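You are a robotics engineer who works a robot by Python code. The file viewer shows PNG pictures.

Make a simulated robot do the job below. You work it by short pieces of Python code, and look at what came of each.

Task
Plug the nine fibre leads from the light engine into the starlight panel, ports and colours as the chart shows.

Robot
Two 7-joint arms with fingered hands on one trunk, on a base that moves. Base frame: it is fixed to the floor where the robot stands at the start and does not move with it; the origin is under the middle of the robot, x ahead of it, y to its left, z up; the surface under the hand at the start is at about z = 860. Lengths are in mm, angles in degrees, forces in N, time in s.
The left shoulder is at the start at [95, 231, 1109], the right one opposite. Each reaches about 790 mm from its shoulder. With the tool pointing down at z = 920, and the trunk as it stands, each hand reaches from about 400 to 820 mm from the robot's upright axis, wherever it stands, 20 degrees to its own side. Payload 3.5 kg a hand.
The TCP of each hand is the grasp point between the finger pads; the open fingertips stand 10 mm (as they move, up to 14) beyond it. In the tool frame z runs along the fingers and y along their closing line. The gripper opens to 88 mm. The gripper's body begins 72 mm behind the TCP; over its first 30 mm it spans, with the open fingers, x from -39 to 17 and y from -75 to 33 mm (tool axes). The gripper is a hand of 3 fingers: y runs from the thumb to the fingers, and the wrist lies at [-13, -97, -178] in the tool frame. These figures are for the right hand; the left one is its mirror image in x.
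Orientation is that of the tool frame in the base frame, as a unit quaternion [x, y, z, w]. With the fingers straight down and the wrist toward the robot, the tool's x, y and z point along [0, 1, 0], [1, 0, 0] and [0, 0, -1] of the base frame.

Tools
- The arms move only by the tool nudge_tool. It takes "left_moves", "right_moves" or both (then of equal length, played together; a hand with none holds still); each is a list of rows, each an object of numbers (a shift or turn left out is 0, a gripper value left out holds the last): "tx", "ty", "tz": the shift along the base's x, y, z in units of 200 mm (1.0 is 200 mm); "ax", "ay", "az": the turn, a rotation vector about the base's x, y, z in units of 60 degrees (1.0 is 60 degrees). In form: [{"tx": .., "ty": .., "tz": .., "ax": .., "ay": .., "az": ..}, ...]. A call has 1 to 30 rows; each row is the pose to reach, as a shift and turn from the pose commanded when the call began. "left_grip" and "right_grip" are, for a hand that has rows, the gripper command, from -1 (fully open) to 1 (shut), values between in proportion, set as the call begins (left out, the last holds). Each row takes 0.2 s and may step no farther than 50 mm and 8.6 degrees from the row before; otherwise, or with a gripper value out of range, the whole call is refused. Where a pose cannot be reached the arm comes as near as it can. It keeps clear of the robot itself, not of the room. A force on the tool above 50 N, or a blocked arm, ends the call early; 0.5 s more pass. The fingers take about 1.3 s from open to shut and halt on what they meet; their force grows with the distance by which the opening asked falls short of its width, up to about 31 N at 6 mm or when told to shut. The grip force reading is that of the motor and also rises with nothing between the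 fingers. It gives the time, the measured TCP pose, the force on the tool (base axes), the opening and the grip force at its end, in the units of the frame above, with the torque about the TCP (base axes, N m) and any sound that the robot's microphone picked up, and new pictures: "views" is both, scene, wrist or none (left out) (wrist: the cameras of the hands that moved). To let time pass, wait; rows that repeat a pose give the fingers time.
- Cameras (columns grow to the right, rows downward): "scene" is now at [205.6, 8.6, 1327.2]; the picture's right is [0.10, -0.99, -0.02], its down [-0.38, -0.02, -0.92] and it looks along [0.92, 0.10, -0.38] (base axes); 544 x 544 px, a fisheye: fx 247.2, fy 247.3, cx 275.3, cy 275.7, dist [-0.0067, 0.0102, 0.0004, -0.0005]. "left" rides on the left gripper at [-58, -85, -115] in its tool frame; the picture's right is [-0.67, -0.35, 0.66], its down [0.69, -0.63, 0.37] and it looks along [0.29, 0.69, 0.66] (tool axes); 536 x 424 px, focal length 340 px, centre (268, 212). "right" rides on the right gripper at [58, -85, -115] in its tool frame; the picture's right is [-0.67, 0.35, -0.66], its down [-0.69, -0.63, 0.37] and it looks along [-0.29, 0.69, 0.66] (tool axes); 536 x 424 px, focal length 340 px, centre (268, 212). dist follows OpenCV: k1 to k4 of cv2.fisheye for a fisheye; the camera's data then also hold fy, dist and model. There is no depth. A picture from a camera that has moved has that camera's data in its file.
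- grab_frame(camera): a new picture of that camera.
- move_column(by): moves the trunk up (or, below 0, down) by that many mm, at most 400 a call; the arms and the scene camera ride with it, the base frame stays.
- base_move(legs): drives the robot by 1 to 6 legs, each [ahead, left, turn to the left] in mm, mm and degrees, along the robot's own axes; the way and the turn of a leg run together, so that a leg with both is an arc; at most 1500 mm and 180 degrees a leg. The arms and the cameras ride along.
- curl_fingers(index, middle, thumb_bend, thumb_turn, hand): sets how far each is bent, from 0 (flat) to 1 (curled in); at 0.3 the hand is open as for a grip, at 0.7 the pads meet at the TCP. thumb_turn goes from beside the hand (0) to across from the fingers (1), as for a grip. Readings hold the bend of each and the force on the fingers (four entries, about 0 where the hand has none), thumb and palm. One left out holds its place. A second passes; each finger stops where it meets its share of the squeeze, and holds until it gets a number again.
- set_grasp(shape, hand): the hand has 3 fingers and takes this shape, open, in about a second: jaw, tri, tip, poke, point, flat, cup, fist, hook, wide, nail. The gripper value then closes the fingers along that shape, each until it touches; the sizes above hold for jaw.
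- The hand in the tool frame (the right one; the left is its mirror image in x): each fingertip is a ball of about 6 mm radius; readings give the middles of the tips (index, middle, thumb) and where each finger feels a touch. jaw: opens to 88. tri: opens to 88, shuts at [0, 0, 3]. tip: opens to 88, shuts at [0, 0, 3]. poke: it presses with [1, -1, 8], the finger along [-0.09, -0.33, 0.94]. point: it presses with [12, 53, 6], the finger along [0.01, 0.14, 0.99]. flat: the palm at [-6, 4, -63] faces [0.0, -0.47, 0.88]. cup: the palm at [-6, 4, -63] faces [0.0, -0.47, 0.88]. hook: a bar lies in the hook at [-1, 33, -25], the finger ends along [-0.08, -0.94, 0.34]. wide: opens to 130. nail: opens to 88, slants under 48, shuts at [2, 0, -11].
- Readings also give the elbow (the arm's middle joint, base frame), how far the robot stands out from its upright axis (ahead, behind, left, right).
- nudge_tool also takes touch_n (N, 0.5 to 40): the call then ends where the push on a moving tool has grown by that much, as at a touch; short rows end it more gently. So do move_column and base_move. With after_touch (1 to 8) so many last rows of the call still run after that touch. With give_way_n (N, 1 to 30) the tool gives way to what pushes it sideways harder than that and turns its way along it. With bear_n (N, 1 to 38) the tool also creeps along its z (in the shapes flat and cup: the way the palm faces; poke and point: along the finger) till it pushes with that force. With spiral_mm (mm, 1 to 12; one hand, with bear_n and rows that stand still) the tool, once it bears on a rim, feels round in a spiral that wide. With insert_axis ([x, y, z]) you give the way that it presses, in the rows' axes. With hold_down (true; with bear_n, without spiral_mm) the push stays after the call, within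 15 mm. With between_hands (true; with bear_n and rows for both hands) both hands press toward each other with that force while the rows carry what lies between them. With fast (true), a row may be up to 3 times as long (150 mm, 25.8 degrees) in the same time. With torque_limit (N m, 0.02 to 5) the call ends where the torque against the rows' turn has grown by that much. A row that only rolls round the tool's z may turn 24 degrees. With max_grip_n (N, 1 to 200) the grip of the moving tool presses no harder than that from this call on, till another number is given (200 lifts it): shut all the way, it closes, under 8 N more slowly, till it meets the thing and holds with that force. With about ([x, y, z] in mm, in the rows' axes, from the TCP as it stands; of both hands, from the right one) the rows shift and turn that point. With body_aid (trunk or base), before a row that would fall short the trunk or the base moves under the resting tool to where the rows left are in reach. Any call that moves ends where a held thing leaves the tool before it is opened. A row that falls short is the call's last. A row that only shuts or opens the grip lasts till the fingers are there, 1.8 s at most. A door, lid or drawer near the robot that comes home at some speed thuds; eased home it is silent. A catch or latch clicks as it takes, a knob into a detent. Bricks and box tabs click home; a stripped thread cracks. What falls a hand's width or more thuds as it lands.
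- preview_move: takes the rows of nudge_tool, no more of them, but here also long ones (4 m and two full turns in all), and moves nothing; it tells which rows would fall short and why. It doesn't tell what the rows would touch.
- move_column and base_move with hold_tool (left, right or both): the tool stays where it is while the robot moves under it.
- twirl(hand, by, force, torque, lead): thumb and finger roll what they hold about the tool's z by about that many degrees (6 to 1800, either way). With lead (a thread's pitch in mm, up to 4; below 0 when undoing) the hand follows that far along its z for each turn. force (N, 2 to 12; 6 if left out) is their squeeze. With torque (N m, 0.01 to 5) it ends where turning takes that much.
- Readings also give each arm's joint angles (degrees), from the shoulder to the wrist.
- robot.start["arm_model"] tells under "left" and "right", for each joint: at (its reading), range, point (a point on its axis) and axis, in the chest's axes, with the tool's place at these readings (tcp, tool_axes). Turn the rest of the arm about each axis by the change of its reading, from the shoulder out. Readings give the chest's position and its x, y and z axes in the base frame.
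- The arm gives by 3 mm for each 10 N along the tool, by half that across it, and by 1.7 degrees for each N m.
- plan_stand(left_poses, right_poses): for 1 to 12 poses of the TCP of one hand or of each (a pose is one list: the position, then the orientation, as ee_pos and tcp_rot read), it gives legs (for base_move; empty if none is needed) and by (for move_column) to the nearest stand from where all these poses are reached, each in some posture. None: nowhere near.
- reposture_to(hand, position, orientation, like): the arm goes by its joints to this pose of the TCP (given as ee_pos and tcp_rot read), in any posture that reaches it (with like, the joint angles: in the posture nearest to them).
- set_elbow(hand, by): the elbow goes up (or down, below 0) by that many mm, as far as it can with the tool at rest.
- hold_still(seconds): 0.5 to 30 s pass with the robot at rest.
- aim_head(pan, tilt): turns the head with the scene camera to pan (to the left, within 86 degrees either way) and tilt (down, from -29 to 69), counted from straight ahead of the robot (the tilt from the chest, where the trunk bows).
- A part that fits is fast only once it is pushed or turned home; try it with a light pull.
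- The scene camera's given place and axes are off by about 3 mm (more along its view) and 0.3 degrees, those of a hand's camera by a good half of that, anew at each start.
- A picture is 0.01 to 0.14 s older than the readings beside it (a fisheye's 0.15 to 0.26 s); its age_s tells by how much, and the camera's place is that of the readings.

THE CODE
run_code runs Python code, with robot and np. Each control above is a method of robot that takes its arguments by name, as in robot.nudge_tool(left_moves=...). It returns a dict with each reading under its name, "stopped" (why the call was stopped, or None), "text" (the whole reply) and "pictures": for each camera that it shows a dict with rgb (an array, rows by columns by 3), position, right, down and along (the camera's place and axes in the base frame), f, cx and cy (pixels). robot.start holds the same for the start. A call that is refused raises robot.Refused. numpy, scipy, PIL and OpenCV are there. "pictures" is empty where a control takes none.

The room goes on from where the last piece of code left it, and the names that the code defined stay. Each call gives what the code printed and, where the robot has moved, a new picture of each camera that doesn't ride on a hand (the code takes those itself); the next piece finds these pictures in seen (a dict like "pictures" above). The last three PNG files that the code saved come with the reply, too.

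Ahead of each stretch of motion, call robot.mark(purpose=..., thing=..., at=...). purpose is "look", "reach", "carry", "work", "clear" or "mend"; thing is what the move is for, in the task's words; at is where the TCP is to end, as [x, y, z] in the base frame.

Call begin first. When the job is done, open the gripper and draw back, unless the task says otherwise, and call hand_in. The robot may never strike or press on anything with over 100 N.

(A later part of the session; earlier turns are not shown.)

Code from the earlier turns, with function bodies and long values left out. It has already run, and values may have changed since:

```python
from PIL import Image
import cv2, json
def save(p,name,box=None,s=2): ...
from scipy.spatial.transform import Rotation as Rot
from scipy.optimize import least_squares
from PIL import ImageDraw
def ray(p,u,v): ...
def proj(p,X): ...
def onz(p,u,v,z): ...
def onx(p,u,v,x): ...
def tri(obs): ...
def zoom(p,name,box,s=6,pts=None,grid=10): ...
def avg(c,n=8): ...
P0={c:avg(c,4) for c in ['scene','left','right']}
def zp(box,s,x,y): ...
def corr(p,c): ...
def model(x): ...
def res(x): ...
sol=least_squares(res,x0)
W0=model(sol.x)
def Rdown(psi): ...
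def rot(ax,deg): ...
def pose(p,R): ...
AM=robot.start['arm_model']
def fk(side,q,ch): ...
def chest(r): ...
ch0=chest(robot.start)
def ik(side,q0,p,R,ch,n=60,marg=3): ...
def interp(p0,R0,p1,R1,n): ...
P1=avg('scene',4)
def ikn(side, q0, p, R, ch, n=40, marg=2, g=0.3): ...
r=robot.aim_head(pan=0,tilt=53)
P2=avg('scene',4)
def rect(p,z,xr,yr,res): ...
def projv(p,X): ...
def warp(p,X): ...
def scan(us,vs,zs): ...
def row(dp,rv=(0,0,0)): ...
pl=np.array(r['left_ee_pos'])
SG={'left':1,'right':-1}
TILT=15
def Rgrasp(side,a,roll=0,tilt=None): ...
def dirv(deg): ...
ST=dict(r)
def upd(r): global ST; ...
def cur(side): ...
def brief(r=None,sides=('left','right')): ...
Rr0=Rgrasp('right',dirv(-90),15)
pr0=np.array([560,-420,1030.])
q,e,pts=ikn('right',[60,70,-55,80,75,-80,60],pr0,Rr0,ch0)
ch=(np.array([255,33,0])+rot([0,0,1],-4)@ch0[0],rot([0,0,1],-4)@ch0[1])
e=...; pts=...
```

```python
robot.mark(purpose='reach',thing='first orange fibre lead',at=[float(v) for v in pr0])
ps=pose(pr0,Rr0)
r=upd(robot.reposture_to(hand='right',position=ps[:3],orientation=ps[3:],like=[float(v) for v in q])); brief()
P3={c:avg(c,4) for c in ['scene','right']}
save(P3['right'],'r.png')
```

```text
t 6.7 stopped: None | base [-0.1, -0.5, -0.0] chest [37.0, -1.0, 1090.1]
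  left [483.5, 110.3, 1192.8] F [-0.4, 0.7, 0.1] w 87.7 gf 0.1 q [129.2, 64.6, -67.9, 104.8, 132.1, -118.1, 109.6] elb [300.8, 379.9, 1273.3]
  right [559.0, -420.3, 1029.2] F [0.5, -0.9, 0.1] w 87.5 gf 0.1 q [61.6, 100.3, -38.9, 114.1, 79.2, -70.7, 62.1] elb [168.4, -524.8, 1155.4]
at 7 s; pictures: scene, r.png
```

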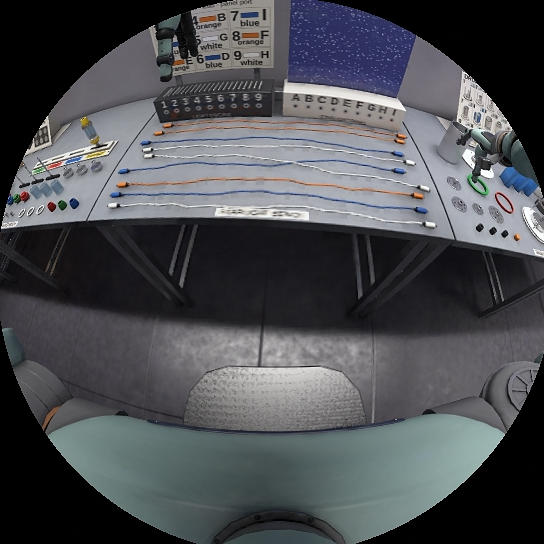

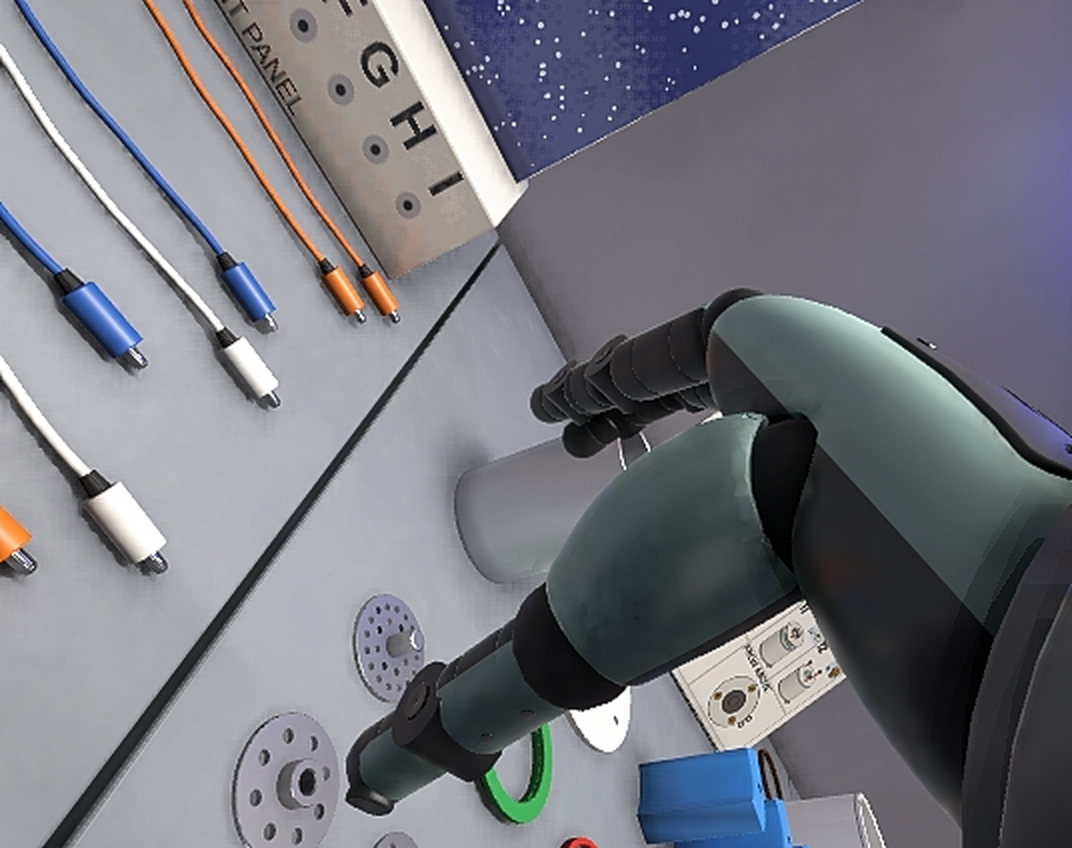

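```python
print('cup',onz(P3['right'],235,250,860),onz(P3['right'],245,288,860),onz(P2,447,162,860))
robot.mark(purpose='reach',thing='first orange fibre lead',at=[783,-425,1030])
r=upd(robot.base_move(legs=[[252,42,-4]])); brief()
P4={c:avg(c,4) for c in ['scene','right','left']}
save(P4['scene'],'s.png',None,2.5);save(P4['right'],'r.png');save(P4['left'],'l.png')
```

```text
cup [ 818.4 -575.7  860. ] [ 781.9 -618.2  860. ] [ 773.9 -569.4  860. ]
t 9.2 stopped: None | base [254.3, 34.5, -4.2] chest [291.7, 28.6, 1090.2]
  left [745.2, 106.1, 1194.1] F [-0.4, -0.1, 0.5] w 87.7 gf 0.0 q [129.3, 64.6, -67.9, 104.8, 132.1, -118.2, 109.7] elb [583.1, 388.9, 1274.2]
  right [781.5, -427.3, 1029.9] F [0.3, -0.2, -0.3] w 87.5 gf 0.0 q [61.4, 100.5, -38.8, 114.1, 79.1, -70.3, 62.2] elb [382.0, -501.9, 1158.7]
at 9 s; pictures: scene, s.png, r.png, l.png
```

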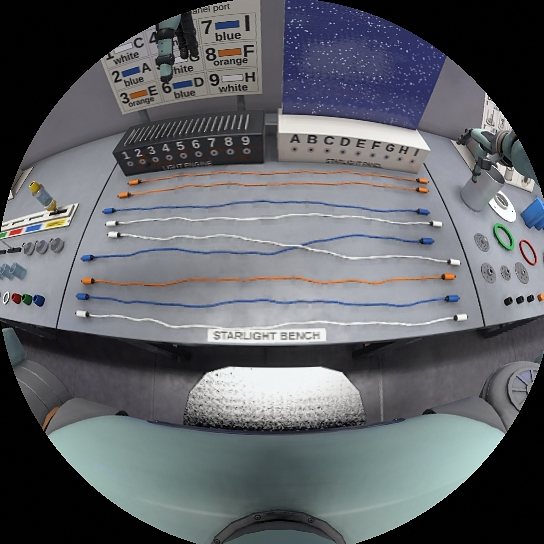

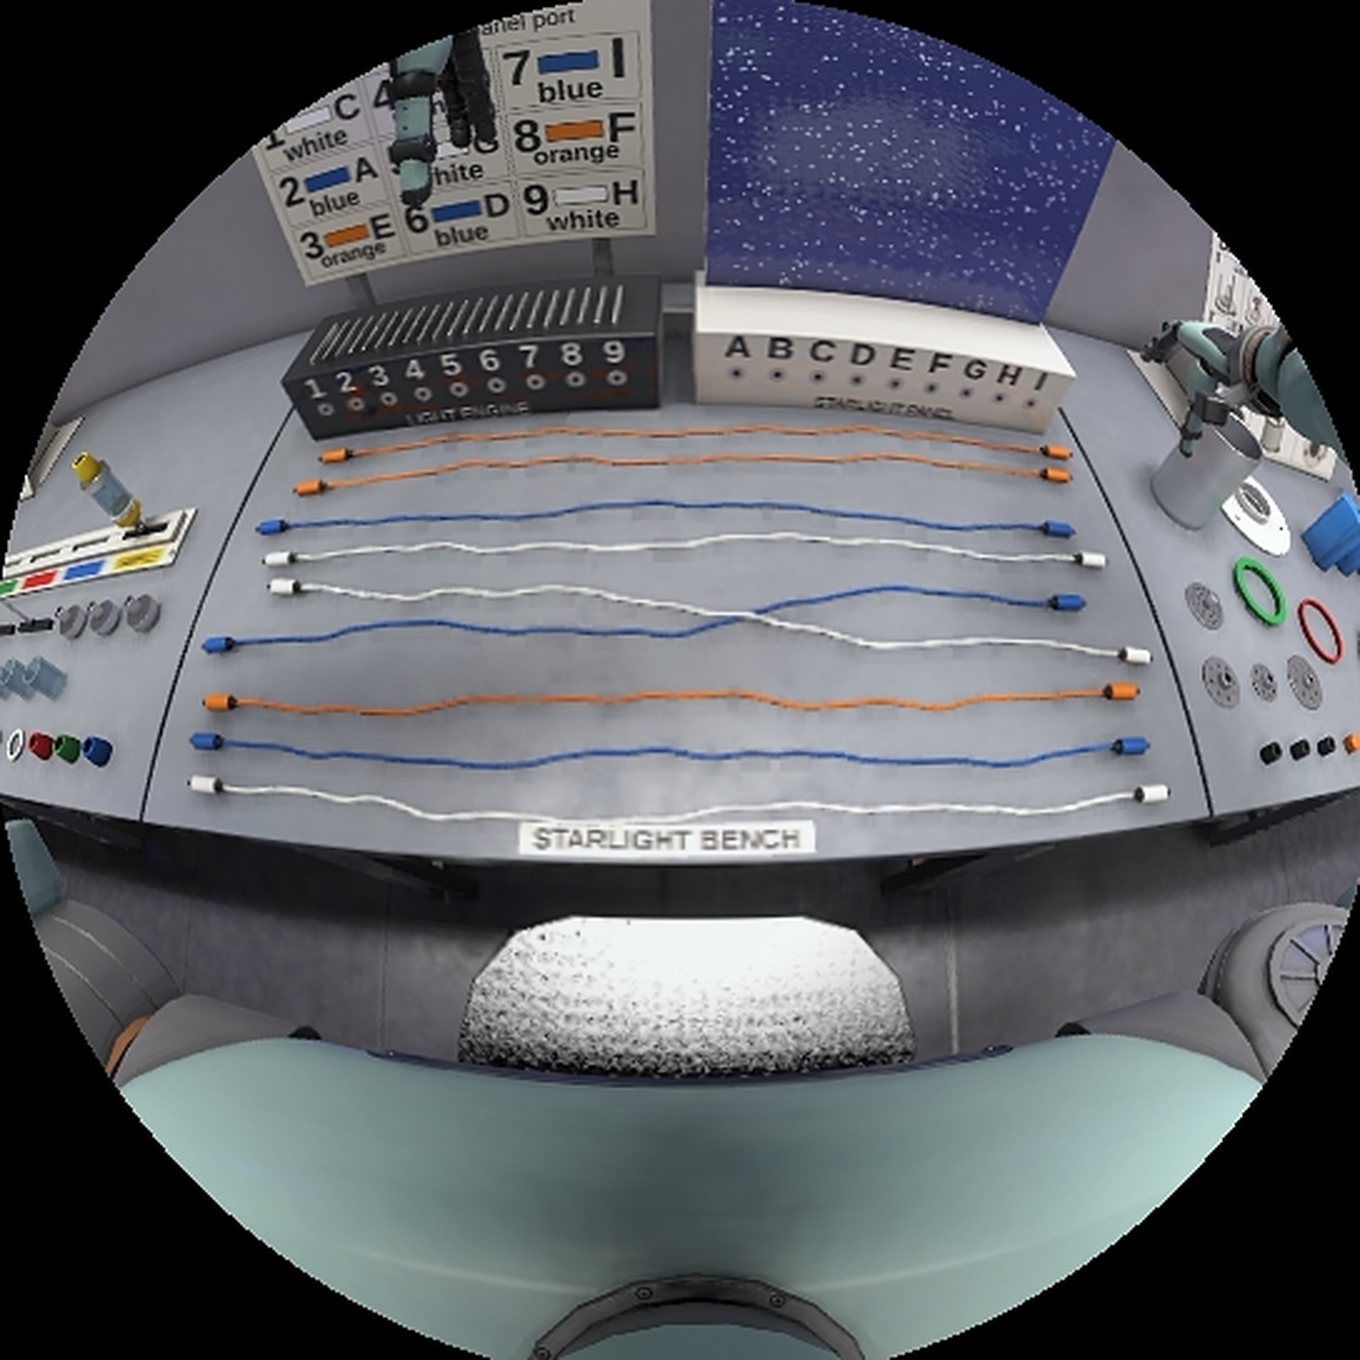

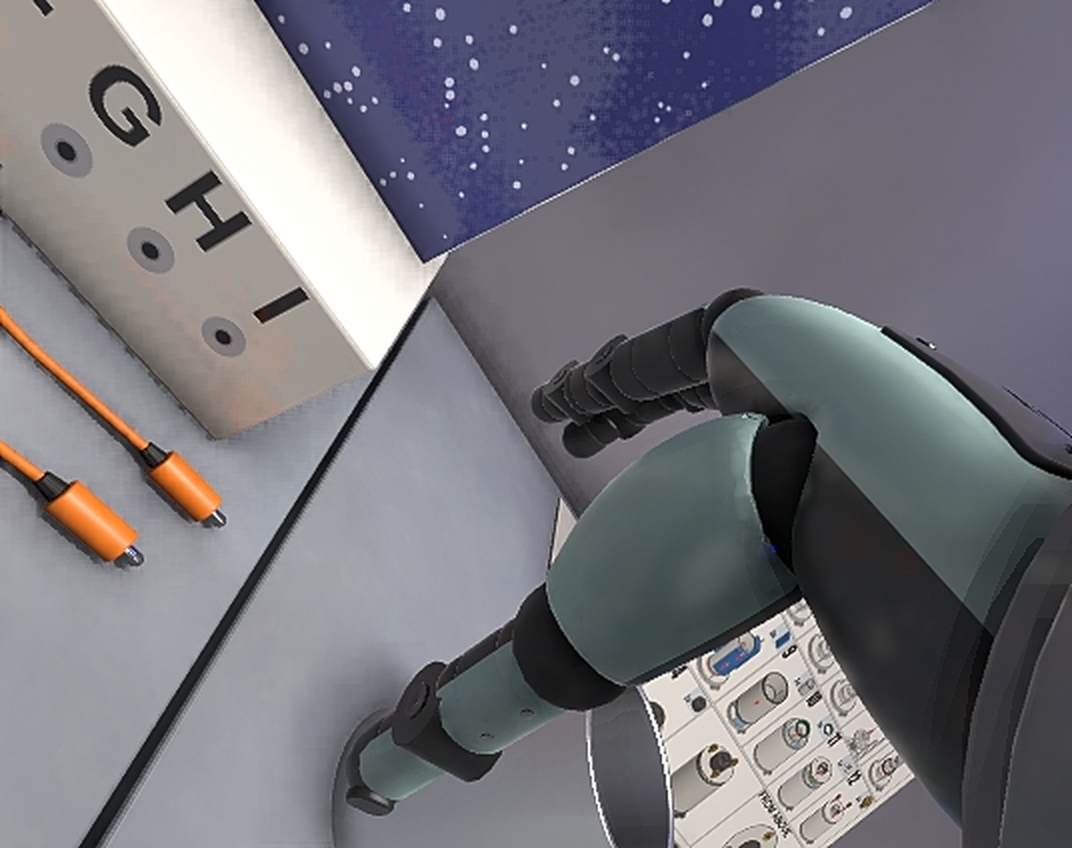

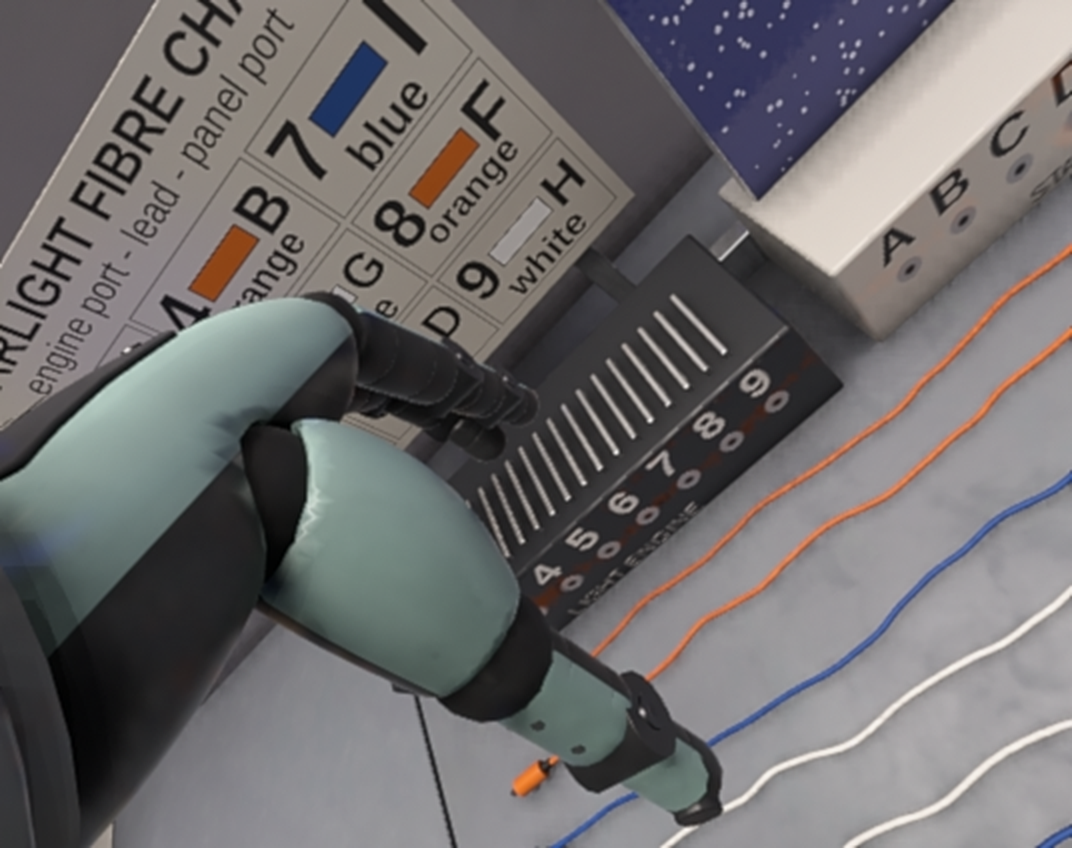

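```python
from scipy.interpolate import PchipInterpolator
def plan(wps,vmax=42,wmax=7.5,ease=True,nmin=2):
    # wps: {side:[(p,R),...]} same count for both
    sides=list(wps); K=len(wps[sides[0]]); V={}
    for s in sides:
        p0,R0=cur(s)
        V[s]=np.array([np.zeros(6)]+[np.r_[np.asarray(p,float)-p0,Rot.from_matrix(R@R0.T).as_rotvec()] for p,R in wps[s]])
    cost=np.array([max(max(np.linalg.norm(V[s][i+1,:3]-V[s][i,:3])/vmax,np.degrees(np.linalg.norm(V[s][i+1,3:]-V[s][i,3:]))/wmax) for s in sides) for i in range(K)])+0.25
    kn=np.r_[0,np.cumsum(cost)]/cost.sum()
    F={s:PchipInterpolator(kn,V[s],axis=0) for s in sides}
    for N in range(nmin,31):
        t=np.arange(N+1)/N
        u=(0.55*t+0.45*(1-np.cos(np.pi*t))/2) if ease else t
        ok=True
        for s in sides:
            v=F[s](u); rr=Rot.from_rotvec(v[:,3:])
            if np.linalg.norm(np.diff(v[:,:3],axis=0),axis=1).max()>min(vmax*1.12,49) or np.degrees((rr[1:]*rr[:-1].inv()).magnitude()).max()>min(wmax*1.12,8.5): ok=False
        if ok: break
    assert ok,'too long'
    return {s:F[s](u)[1:] for s in sides}
def g_of(w): return float(np.clip(1-2*w/88,-1,1))
def go(wps,grip=None,check=True,dry=False,vmax=42,wmax=7.5,ease=True,nmin=2,**kw):
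    pl=plan(wps,vmax,wmax,ease,nmin); a={s+'_moves':[row(v[:3],v[3:]) for v in pl[s]] for s in pl}
    if check or dry:
        t=robot.preview_move(**a)['text']
        if dry or 'every row is in reach' not in t:
            print(len(list(a.values())[0]),'rows; PREVIEW:',t[:900]); 
            if dry: return pl
            raise RuntimeError('not in reach')
    if grip is not None:
        for s in pl:
            w=grip[s] if isinstance(grip,dict) else grip
            if w is not None: a[s+'_grip']=g_of(w)
    return upd(robot.nudge_tool(**a,**kw))
def mark(purpose,thing,at): robot.mark(purpose=purpose,thing=thing,at=[round(float(v),1) for v in at])
RL=Rgrasp('left',dirv(86),15); RRt=Rgrasp('right',dirv(-94),15)
pL=W0['l0']+[-45,-10,85]; pR=W0['r0']+[-45,10,85]
mark('reach','first orange fibre lead',pL)
go({'left':[(pL,RL)],'right':[(pR,RRt)]},grip=28); brief()
print(ST['left_fingertips'],ST['right_fingertips'],ST['left_bend'])
P5={c:avg(c,4) for c in ['scene','right','left']}
save(P5['scene'],'s.png',(60,80,520,260),3.5);save(P5['right'],'r.png');save(P5['left'],'l.png')
```

```text
t 12.2 stopped: None | base [254.1, 34.5, -4.2] chest [292.3, 29.0, 1090.5]
  left [872.1, 353.7, 952.2] F [0.2, 0.4, 0.1] w 27.1 gf 0.0 q [77.4, 89.4, -66.0, 114.5, 62.3, -70.9, 79.3] elb [515.5, 518.9, 1139.4]
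  right [826.1, -412.3, 954.3] F [-0.9, 0.6, -0.3] w 26.6 gf 0.0 q [58.7, 86.5, -42.7, 108.1, 64.5, -70.3, 66.0] elb [430.1, -498.2, 1100.3]
  > left joints allow a turn about the tool's z of: [280.0, -60.0]
  > right joints allow a turn about the tool's z of: [70.0, -270.0]
[[-5.3, 20.0, 2.8], [9.0, 19.5, 2.6], [-0.3, -20.6, 3.0]] [[4.9, 19.0, 2.9], [-9.4, 18.8, 3.2], [0.2, -21.5, 2.6]] [0.58, 0.58, 0.58, 1.0]
at 12 s; pictures: scene, s.png, r.png, l.png
```

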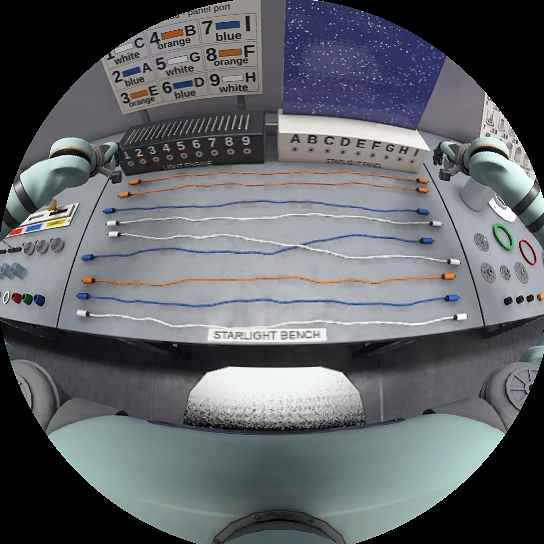

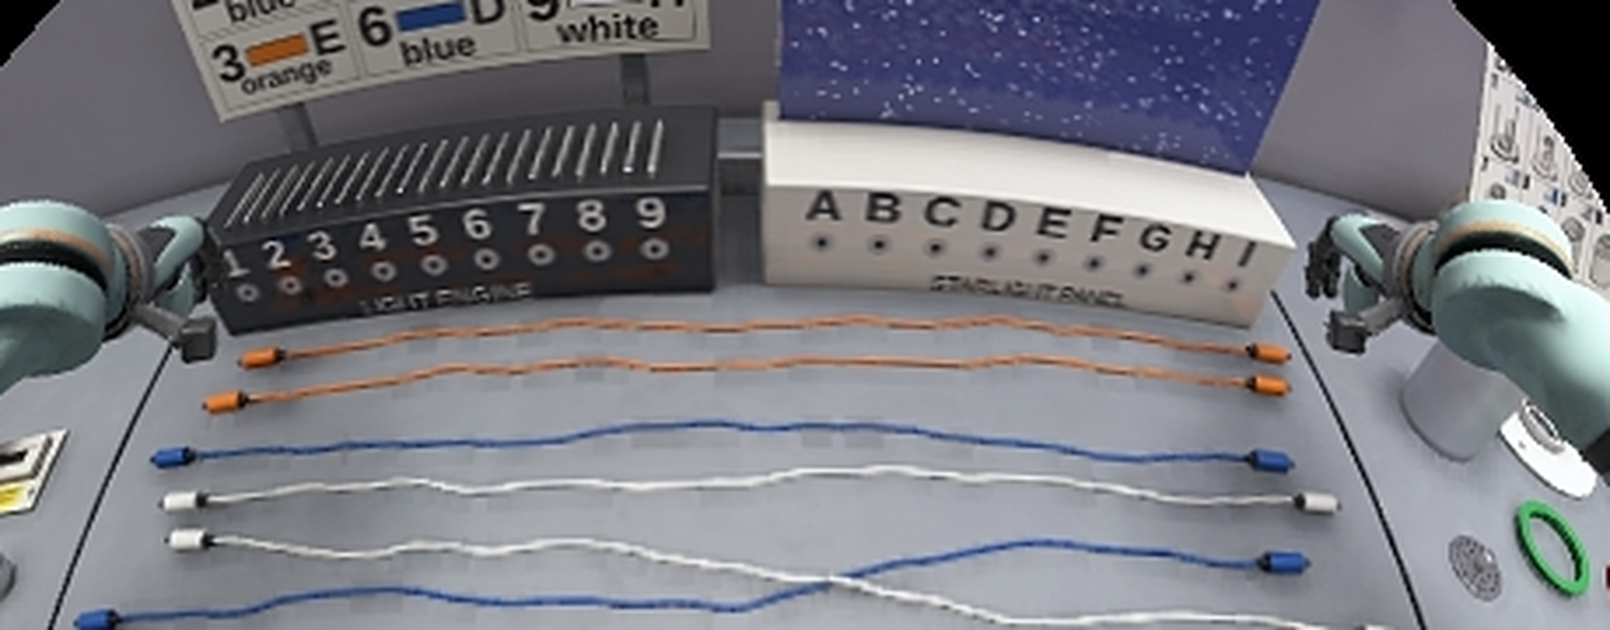

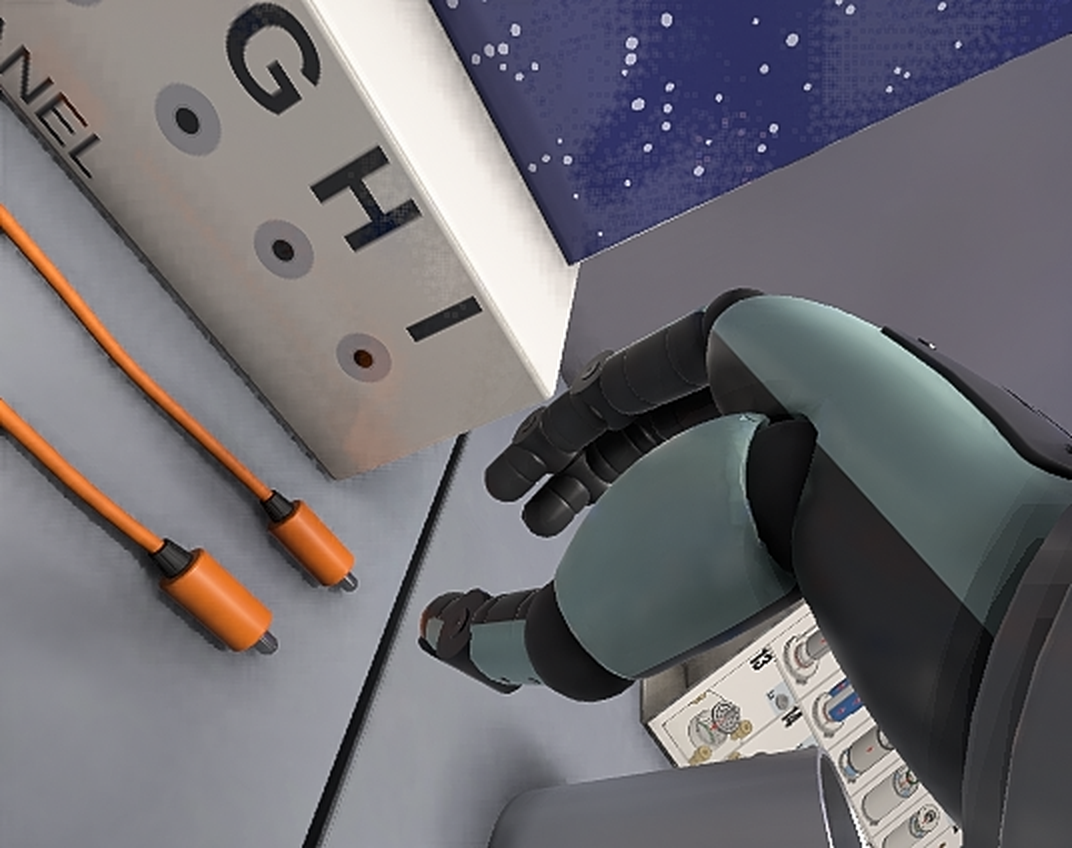

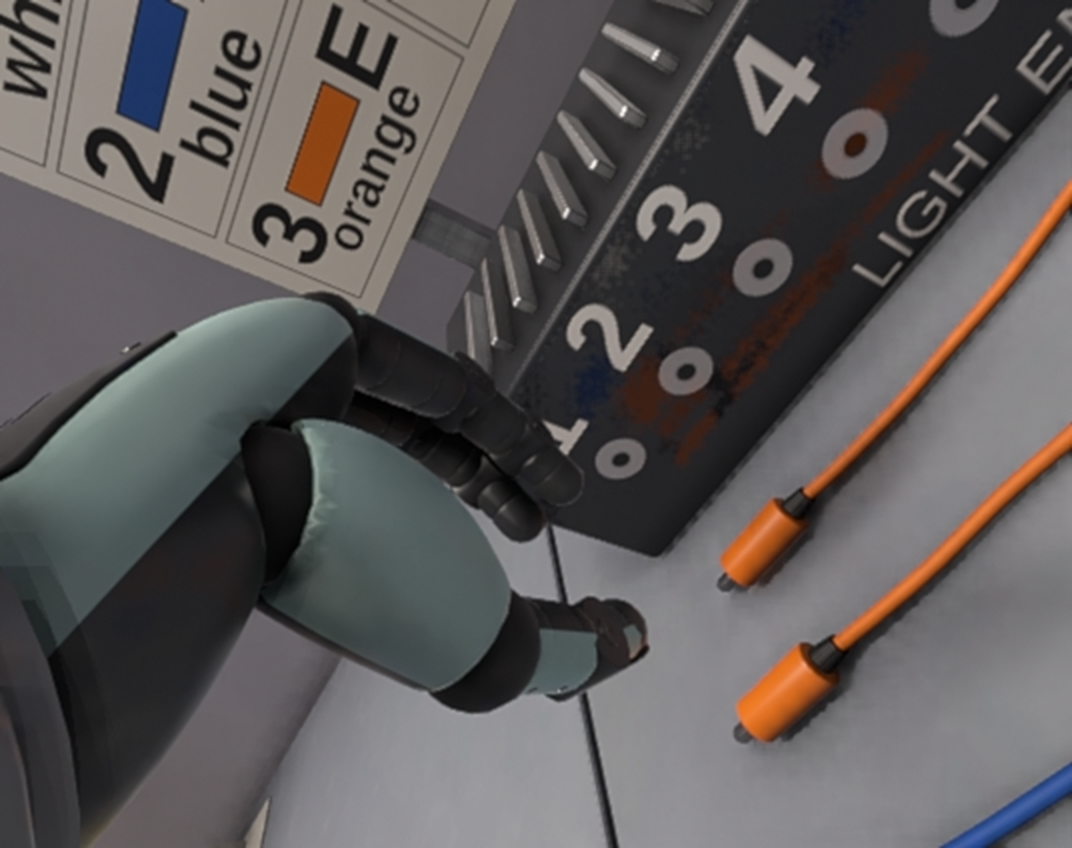

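```python
CAL={c:sol.x[6*i:6*i+6].copy() for i,c in enumerate(['scene','left','right'])}
W=dict(W0); NRM={'e':dirv(-4.3),'p':dirv(-3.9)}
KEYS='123456789ABCDEFGHI'
def box_of(k): return 'e' if k in '123456789' else 'p'
def facepatch(p,X,n,half=14,res=0.25):
    t=np.array([n[1],-n[0],0]); g=np.arange(-half,half+1e-6,res)
    A,B=np.meshgrid(g,g); return warp(p,X+A[...,None]*t+B[...,None]*np.array([0,0,-1.])),t
def findport(p,k,half=15,res=0.25):
    X=W[k]; n=NRM[box_of(k)]; uv=proj(p,X); h,w=p['rgb'].shape[:2]
    if (X-p['position'])@p['along']<20: return None
    t=np.array([n[1],-n[0],0])
    cs=projv(p,np.array([X+a*t*9+[0,0,b*9] for a in (-1,1) for b in (-1,1)]))
    if cs.min()<1 or cs[:,0].max()>w-2 or cs[:,1].max()>h-2: return None
    pa,t=facepatch(p,X,n,half,res); g=pa[...,1].astype(np.float32)*.5+pa[...,2].astype(np.float32)*.5
    gg=np.arange(-10,10+1e-6,res); A,B=np.meshgrid(gg,gg); rr=np.hypot(A,B)
    T=np.where(rr<3.2,0.1,np.where(rr<8.2,1.0,0.2)) if box_of(k)=='e' else np.where(rr<3.2,0.1,np.where(rr<8.2,0.8,1.0))
    sig=np.linalg.norm(X-p['position'])/p['f']*0.8/res
    T=cv2.GaussianBlur(T.astype(np.float32),(0,0),max(sig,1))
    m=cv2.matchTemplate(g,T,cv2.TM_CCOEFF_NORMED); _,sc,_,(ix,iy)=cv2.minMaxLoc(m)
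    if not(0<ix<m.shape[1]-1 and 0<iy<m.shape[0]-1): return None
    sp=lambda a,b,c:0.5*(a-c)/(a-2*b+c)
    dx=(ix+sp(*m[iy,ix-1:ix+2])-(m.shape[1]-1)/2)*res; dy=(iy+sp(*m[iy-1:iy+2,ix])-(m.shape[0]-1)/2)*res
    Y=X+dx*t+[0,0,-dy]
    return proj(p,Y),sc,Y,pa
VIEWS=[]
def addview(c,p,thr=0.75,skip='',verbose=True):
    pc=corr(p,CAL[c]); o={}
    for k in KEYS:
        if k in skip: continue
        f=findport(pc,k)
        if f and f[1]>thr: o[k]=f[0]
        if f and f[1]>thr and verbose and c!='scene': print(c,k,round(f[1],2),f[2]-W[k],end='; ')
    if verbose: print(c,''.join(o))
    if o: VIEWS.append((c,p,o))
for Pn in [P0,{'scene':P1},{'scene':P2},{'right':P3['right']},P4,P5]:
    for c in Pn: addview(c,Pn[c])
```

```text
scene 3456789ABCDEFGHI
left 1 0.94 [ 0.   0.4 -0.1]; left 4 0.89 [-0.1 -0.7 -0.3]; left 5 0.93 [ 0.   0.2 -0.4]; left 6 0.94 [ 0.   0.3 -0.5]; left 7 0.95 [ 0.   0.2 -0.6]; left 8 0.94 [-0.  -0.  -0.7]; left 9 0.94 [-0.  -0.2 -0.7]; left A 0.98 [ 0.   0.1 -0.1]; left B 0.98 [ 0.   0.  -0.3]; left C 0.98 [-0.  -0.1 -0.5]; left 1456789ABC
right A 0.93 [-0.  -0.3 -0.5]; right B 0.94 [-0.  -0.4 -0.4]; right C 0.94 [-0.  -0.4 -0.4]; right D 0.94 [-0.  -0.5 -0.5]; right E 0.94 [-0.  -0.6 -0.3]; right F 0.95 [-0.  -0.5 -0.3]; right G 0.95 [-0.  -0.6 -0.3]; right H 0.95 [-0.  -0.6 -0.3]; right I 0.93 [-0.  -0.6 -0.2]; right ABCDEFGHI
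scene 123456789ABCDEFGHI
scene 123456789ABCDF
right G 0.93 [-0.2 -2.7 -2.6]; right H 0.93 [-0.2 -2.9 -2.5]; right I 0.93 [-0.2 -3.1 -2.6]; right GHI
scene 123456789ABCDEFGHI
right G 0.95 [-0.1 -1.8 -2.2]; right H 0.95 [-0.1 -2.  -2.3]; right I 0.95 [-0.2 -2.3 -2.3]; right GHI
left 4 0.91 [ 0.   0.3 -3.8]; left 5 0.87 [ 0.   0.3 -3.7]; left 6 0.89 [ 0.   0.  -3.8]; left 7 0.89 [-0.  -0.4 -4. ]; left 8 0.9 [-0.1 -0.7 -4. ]; left 9 0.89 [-0.1 -1.1 -4.2]; left A 0.98 [-0.1 -1.6 -3.5]; left B 0.98 [-0.1 -2.  -3.6]; left C 0.98 [-0.2 -2.4 -3.8]; left 456789ABC
scene 123456789ABCDEFGH
right G 0.95 [-0.1 -2.1 -2. ]; right H 0.95 [-0.1 -2.2 -2. ]; right I 0.96 [-0.2 -2.3 -2. ]; right GHI
left 1 0.85 [ 0.1  0.8 -1.3]; left 2 0.85 [ 0.   0.3 -1.3]; left 3 0.85 [-0.  -0.1 -1.3]; left 4 0.84 [-0.  -0.5 -1.3]; left 1234
at 12 s; pictures: none, as the robot has not moved
```

```python
CAMS=['scene','left','right']
def portmodel(x):
    pts={}
    for ks,e in (('123456789',x[0:4]),('ABCDEFGHI',x[4:8])):
        a=np.radians(e[3])
        for i,k in enumerate(ks): pts[k]=np.array([e[0]+(i-4)*x[8]*np.sin(a),e[1]-(i-4)*x[8]*np.cos(a),e[2]])
    return pts
XB=np.r_[942,209,905,-4.3,916,-225,905,-3.9,40]
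def BA(verbose=True):
    global XB
    n=len(VIEWS)
    def res(x):
        pts=portmodel(x); r=[]
        for j,(c,p,o) in enumerate(VIEWS):
            i=CAMS.index(c); pc=corr(p,x[9+6*i:15+6*i]+x[27+6*j:33+6*j])
            r.append(((projv(pc,np.array([pts[k] for k in o]))-np.array(list(o.values())))/(0.2)).ravel())
        r.append(x[9:27]/np.array([2,2,3,.25,.25,.25]+[1.2,1.2,1.8,.15,.15,.15]*2))
        r.append(x[27:]/np.tile([.25,.25,.25,.03,.03,.03],n))
        return np.concatenate(r)
    x0=np.r_[XB,np.concatenate([CAL[c] for c in CAMS]),np.zeros(6*n)]
    s=least_squares(res,x0,loss='soft_l1'); XB=s.x[:9]
    for i,c in enumerate(CAMS): CAL[c]=s.x[9+6*i:15+6*i]
    W.update(portmodel(XB)); NRM['e']=dirv(XB[3]); NRM['p']=dirv(XB[7])
    sd=np.sqrt(np.diag(np.linalg.inv(s.jac.T@s.jac)))
    with np.printoptions(precision=2):
        print('cost',round(s.cost,1),len(s.fun)); print('ports',XB,'\n sd',sd[:9]); print(s.x[9:27].reshape(3,6),'\n sd',sd[15:21])
        if verbose: print(s.x[27:].reshape(-1,6))
BA()
```

```text
cost 29.1 338
ports [ 939.81  207.55  905.38   -4.85  914.12 -226.3   904.77   -3.98   40.03] 
 sd [0.91 1.   1.01 0.09 0.96 0.99 1.03 0.1  0.04]
[[-1.3   1.98  0.67  0.15  0.4   0.03]
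 [ 0.56 -0.63 -0.16 -0.15  0.04 -0.07]
 [ 1.48  0.25 -3.42 -0.07 -0.08 -0.01]] 
 sd [0.92 1.09 0.85 0.07 0.09 0.07]
[[ 0.1   0.08  0.03 -0.02  0.02  0.01]
 [ 0.18  0.12 -0.18 -0.01  0.06  0.  ]
 [-0.12  0.19  0.03 -0.07 -0.02 -0.01]
 [ 0.05 -0.   -0.07  0.01  0.01  0.  ]
 [ 0.01 -0.01 -0.08  0.01 -0.    0.  ]
 [ 0.1  -0.57 -0.06  0.1   0.01  0.01]
 [-0.1  -0.14  0.53 -0.   -0.02 -0.01]
 [ 0.06  0.02  0.08 -0.    0.01 -0.  ]
 [-0.25 -0.05  0.13  0.   -0.06 -0.01]
 [-0.08  0.08 -0.13 -0.   -0.01 -0.  ]
 [ 0.    0.07 -0.08 -0.   -0.   -0.  ]
 [ 0.05 -0.08  0.03  0.01  0.    0.  ]]
at 12 s; pictures: none, as the robot has not moved
```

```python
PL=dict(rb=8.0,L=30.,rf=3.0,Lf=10.,Lb=10.)
def basis(a):
    a=np.asarray(a,float)/np.linalg.norm(a); u=np.cross(a,[0,0,1.]); u/=np.linalg.norm(u); return a,u,np.cross(u,a)
def circ(c,a,r,n=40):
    a,u,v=basis(a); t=np.linspace(0,2*np.pi,n,endpoint=False); return c+r*(np.cos(t)[:,None]*u+np.sin(t)[:,None]*v)
def hull(uv): 
    from scipy.spatial import ConvexHull
    return uv[ConvexHull(uv).vertices]
def plugpolys(p,c,a,PL_=None):
    q=PL_ or PL; a=np.asarray(a,float)/np.linalg.norm(a); f=c+a*q['L']/2; b=c-a*q['L']/2
    body=hull(projv(p,np.vstack([circ(f,a,q['rb']),circ(b,a,q['rb'])])))
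    fer=hull(projv(p,np.vstack([circ(f,a,q['rf'])]+[circ(f+a*(q['Lf']-q['rf']+q['rf']*np.sin(t)),a,q['rf']*np.cos(t)) for t in np.linspace(0,1.5,6)])))
    return [body,fer,projv(p,circ(b,a,q['rb'])),projv(p,np.array([b-a*q['Lb'],f+a*q['Lf']]))]
def ballpoly(p,c,r=6): return projv(p,circ(c,c-p['position'],r))
def overlay(p,name,box,s,polys,gamma=0.8):
    a=((p['rgb']/255.)**gamma*255).astype(np.uint8)
    im=Image.fromarray(a).crop(box); im=im.resize((im.width*s,im.height*s),Image.BICUBIC); d=ImageDraw.Draw(im)
    for pg in polys:
        pts=[((u-box[0]+.5)*s,(v-box[1]+.5)*s) for u,v in pg]; d.line(pts+[pts[0]],fill=(0,255,0),width=1)
    if name: im.save(name)
    return im
def colmask(rgb,col):
    a=rgb.astype(float); r,g,b=a[...,0],a[...,1],a[...,2]
    if col=='orange': return np.clip(((r-b)/(r+b+20)-0.12)/0.3,0,1)
    if col=='blue': return np.clip(((b-r)/(r+b+20)-0.1)/0.25,0,1)
def tipsW(side,r=None):
    r=r or ST; p=np.array(r[side+'_ee_pos']); R=Rot.from_quat(r[side+'_tcp_rot']).as_matrix(); return p+np.array(r[side+'_fingertips'])@R.T
def polymask(poly,box,ss=4):
    m=np.zeros(((box[3]-box[1])*ss,(box[2]-box[0])*ss),np.uint8)
    cv2.fillPoly(m,[np.round((((poly-box[:2])+.5)*ss-.5)*16).astype(np.int32)],255,cv2.LINE_AA,4)
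    return cv2.resize(m.astype(np.float32)/255,None,fx=1/ss,fy=1/ss,interpolation=cv2.INTER_AREA)
for side,ks,ang in [('left',['l0','l1'],86),('right',['r0','r1'],-94)]:
    p=corr(P5[side],CAL[side]); polys=[]
    pix={'l0':(763,543),'l1':(787,692),'r0':(311,543),'r1':(216,600)}
    for k in ks:
        W[k]=onz(p,*zp((0,0),2,*pix[k]),868); print(k,W[k],W0[k]); polys+=plugpolys(p,W[k],dirv(ang))
    polys+=[ballpoly(p,t) for t in tipsW(side)]
    overlay(p,side[0]+'.png',(230,215,450,385) if side=='left' else (60,215,300,350),6,polys)
```

```text
l0 [913.4 358.1 868. ] [918.2 362.6 867.7]
l1 [871.1 377.6 868. ] [877.1 381.2 867.7]
r0 [ 867.2 -421.8  868. ] [ 870.9 -422.3  867.7]
r1 [ 830.6 -402.2  868. ] [ 833.3 -402.3  867.7]
at 12 s; pictures: l.png, r.png
```

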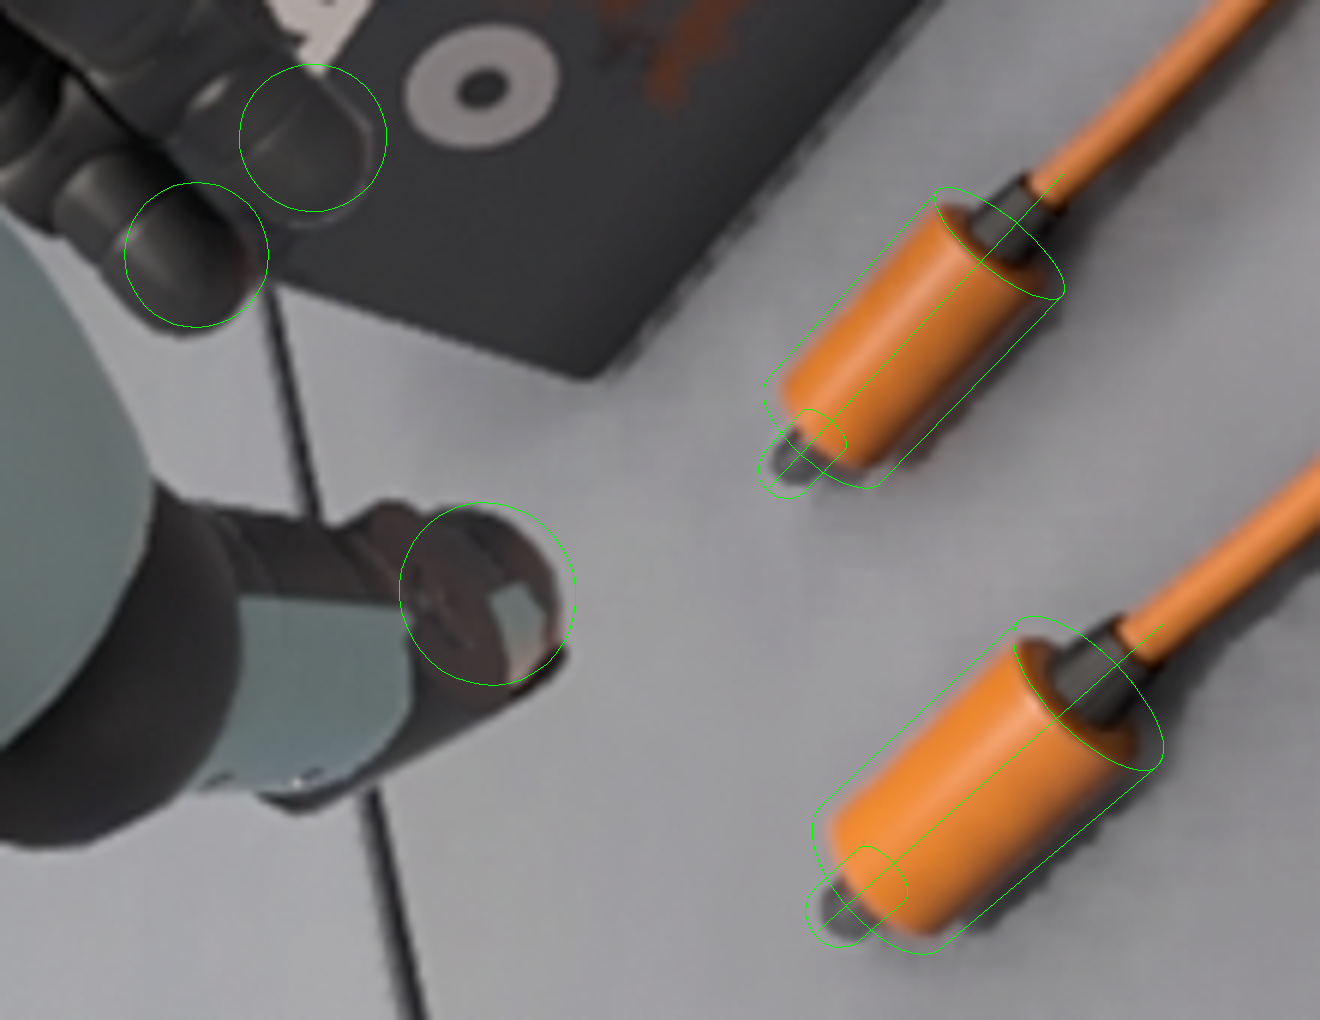

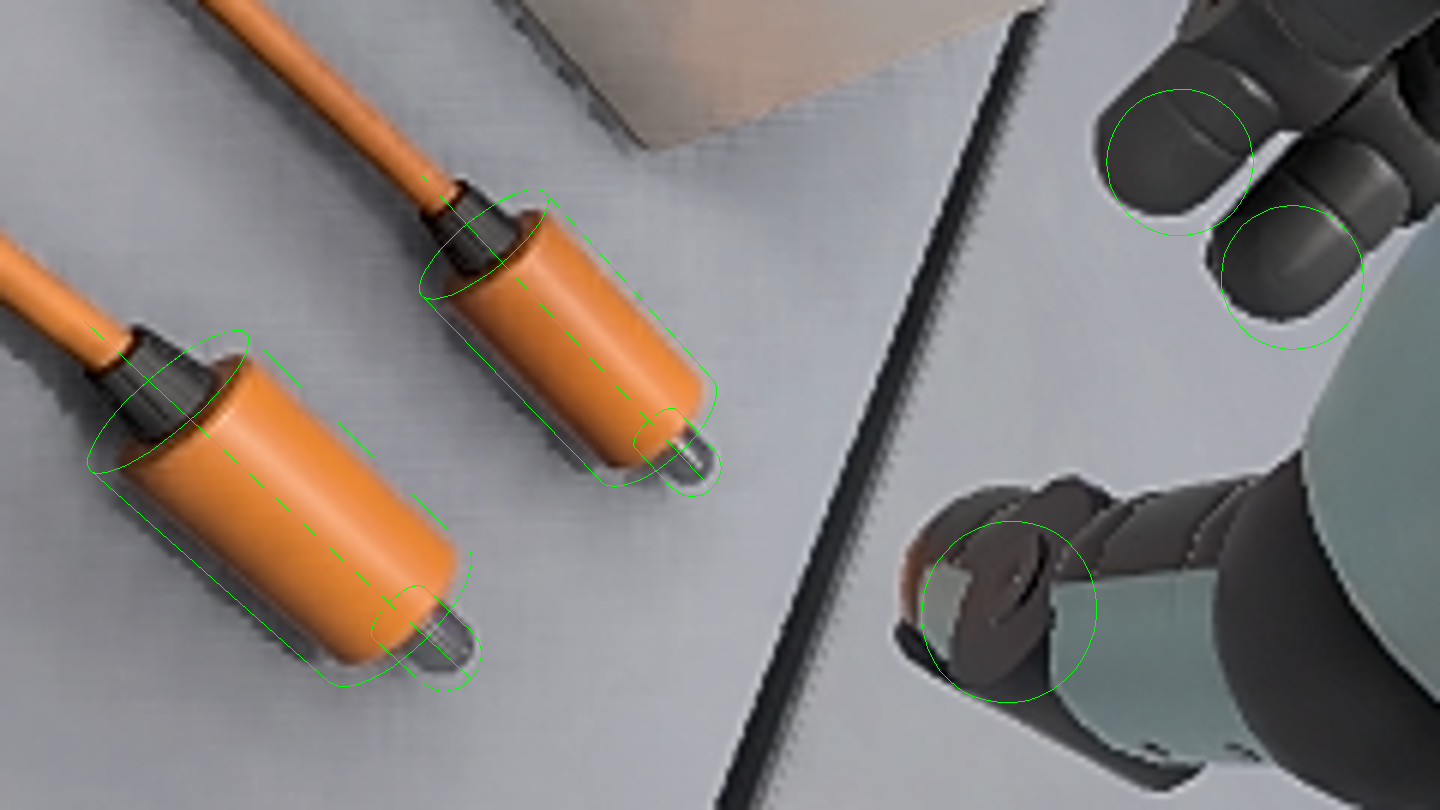

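```python
PL.update(rb=6.9,L=28.,rf=2.5,Lf=10.)
def fitplug(views,c,yaw,col,free=(0,1,3),prior=None,verbose=True):
    # params: x,y,z,yaw,rb,L
    x0=np.r_[c,yaw,PL['rb'],PL['L']]; free=list(free); D=[]
    for p in views:
        pg=plugpolys(p,np.asarray(c),dirv(yaw))[0]; h,w=p['rgb'].shape[:2]
        box=np.r_[np.maximum(pg.min(0)-8,0),np.minimum(pg.max(0)+9,[w,h])].astype(int)
        D.append((p,box,colmask(p['rgb'],col)[box[1]:box[3],box[0]:box[2]]))
    def res(v):
        x=x0.copy(); x[free]=v; q=dict(PL,rb=x[4],L=x[5]); a=dirv(x[3]); r=[]
        for p,box,m in D:
            pg=plugpolys(p,x[:3],a,q)[0]; mm=polymask(pg,box)
            b=x[:3]-a*x[5]/2
            ig=polymask(hull(projv(p,np.vstack([circ(b+a*1.5,a,5),circ(b-a*25,a,6)]))),box)
            r.append((cv2.GaussianBlur(mm-m,(0,0),0.8)*(1-ig)).ravel())
        return np.concatenate(r)
    def jac(v):
        st=np.array([.3,.3,.3,1,.2,.3])[free]
        return np.array([(res(v+np.eye(len(v))[i]*st[i])-res(v-np.eye(len(v))[i]*st[i]))/(2*st[i]) for i in range(len(v))]).T
    s=least_squares(res,x0[free],jac=jac,max_nfev=30); x=x0.copy(); x[free]=s.x; return x
with np.printoptions(precision=2):
  for k in ['r0','r1']:
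    vs=[corr(P['right'],CAL['right']) for P in [P0,P3,P4,P5]]
    print(k,fitplug(vs,W[k],-94,'orange',free=range(6)))
  print('l0',fitplug([corr(P['left'],CAL['left']) for P in [P0,P5]],W['l0'],86,'orange',free=range(6)))
  print('l1',fitplug([corr(P['left'],CAL['left']) for P in [P4,P5]],W['l1'],86,'orange',free=range(6)))
p=corr(P5['right'],CAL['right']); p0,R0=cur('right')
def toolplane(p,p0,R0,uv,ax,val):
    o=R0.T@(p['position']-p0); d=R0.T@ray(p,*uv); return o+d*(val-o[ax])/d[ax]
for n,xy,xv in [('tip',(508,476),5),('dip',(528,425),11),('pip',(590,372),12),('mcp',(735,305),14),('thumb ip',(455,625),6),('thumb mcp',(575,650),4)]:
    print(n,toolplane(p,p0,R0,zp((0,0),2,*xy),0,xv))
for k,b,ref in [('l0','e','1'),('r0','p','I')]: print(k,'dist to face',(W[ref]-W[k])@NRM[b])
```

```text
r0 [ 868.79 -423.68  866.36  -92.9     6.64   27.09]
r1 [ 832.09 -404.2   866.06  -92.87    6.65   27.29]
l0 [911.42 357.13 870.38  87.07   6.56  26.75]
l1 [870.69 377.71 868.8   86.92   6.58  27.06]
tip [ 5.  24.2  8.1]
dip [11.  33.1 -1.2]
pip [ 12.   40.8 -21.2]
mcp [ 14.   27.  -66.4]
thumb ip [  6.  -25.5  -6.9]
thumb mcp [  4.  -35.8 -42.8]
l0 dist to face 39.03018891821192
r0 dist to face 33.216884164327
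at 12 s; pictures: none, as the robot has not moved
```

```python
ps=corr(avg('scene',16),CAL['scene']); p=corr(P5['right'],CAL['right']); p0,R0=cur('right')
polys=[ballpoly(ps,t,6) for t in tipsW('right')]
for xy in [(528,425),(590,372),(735,305)]:
    pts=np.array([p0+R0@toolplane(p,p0,R0,zp((0,0),2,*xy),0,xv) for xv in [20,15,10,5]])
    print(np.array([toolplane(p,p0,R0,zp((0,0),2,*xy),0,xv) for xv in [20,15,10,5]]))
    polys+=[ballpoly(ps,t,0.7) for t in pts]
overlay(ps,'s.png',(422,130,472,186),20,polys,0.6)
overlay(p,'r.png',(230,130,410,290),7,[],0.5)
```

```text
[[ 20.   10.6 -23. ]
 [ 15.   23.1 -10.9]
 [ 10.   35.6   1.3]
 [  5.   48.1  13.4]]
[[ 20.   19.1 -37.6]
 [ 15.   32.7 -27.3]
 [ 10.   46.3 -17.1]
 [  5.   59.9  -6.8]]
[[ 20.   11.8 -73.2]
 [ 15.   24.4 -67.6]
 [ 10.   37.1 -61.9]
 [  5.   49.7 -56.2]]
at 12 s; pictures: s.png, r.png
```

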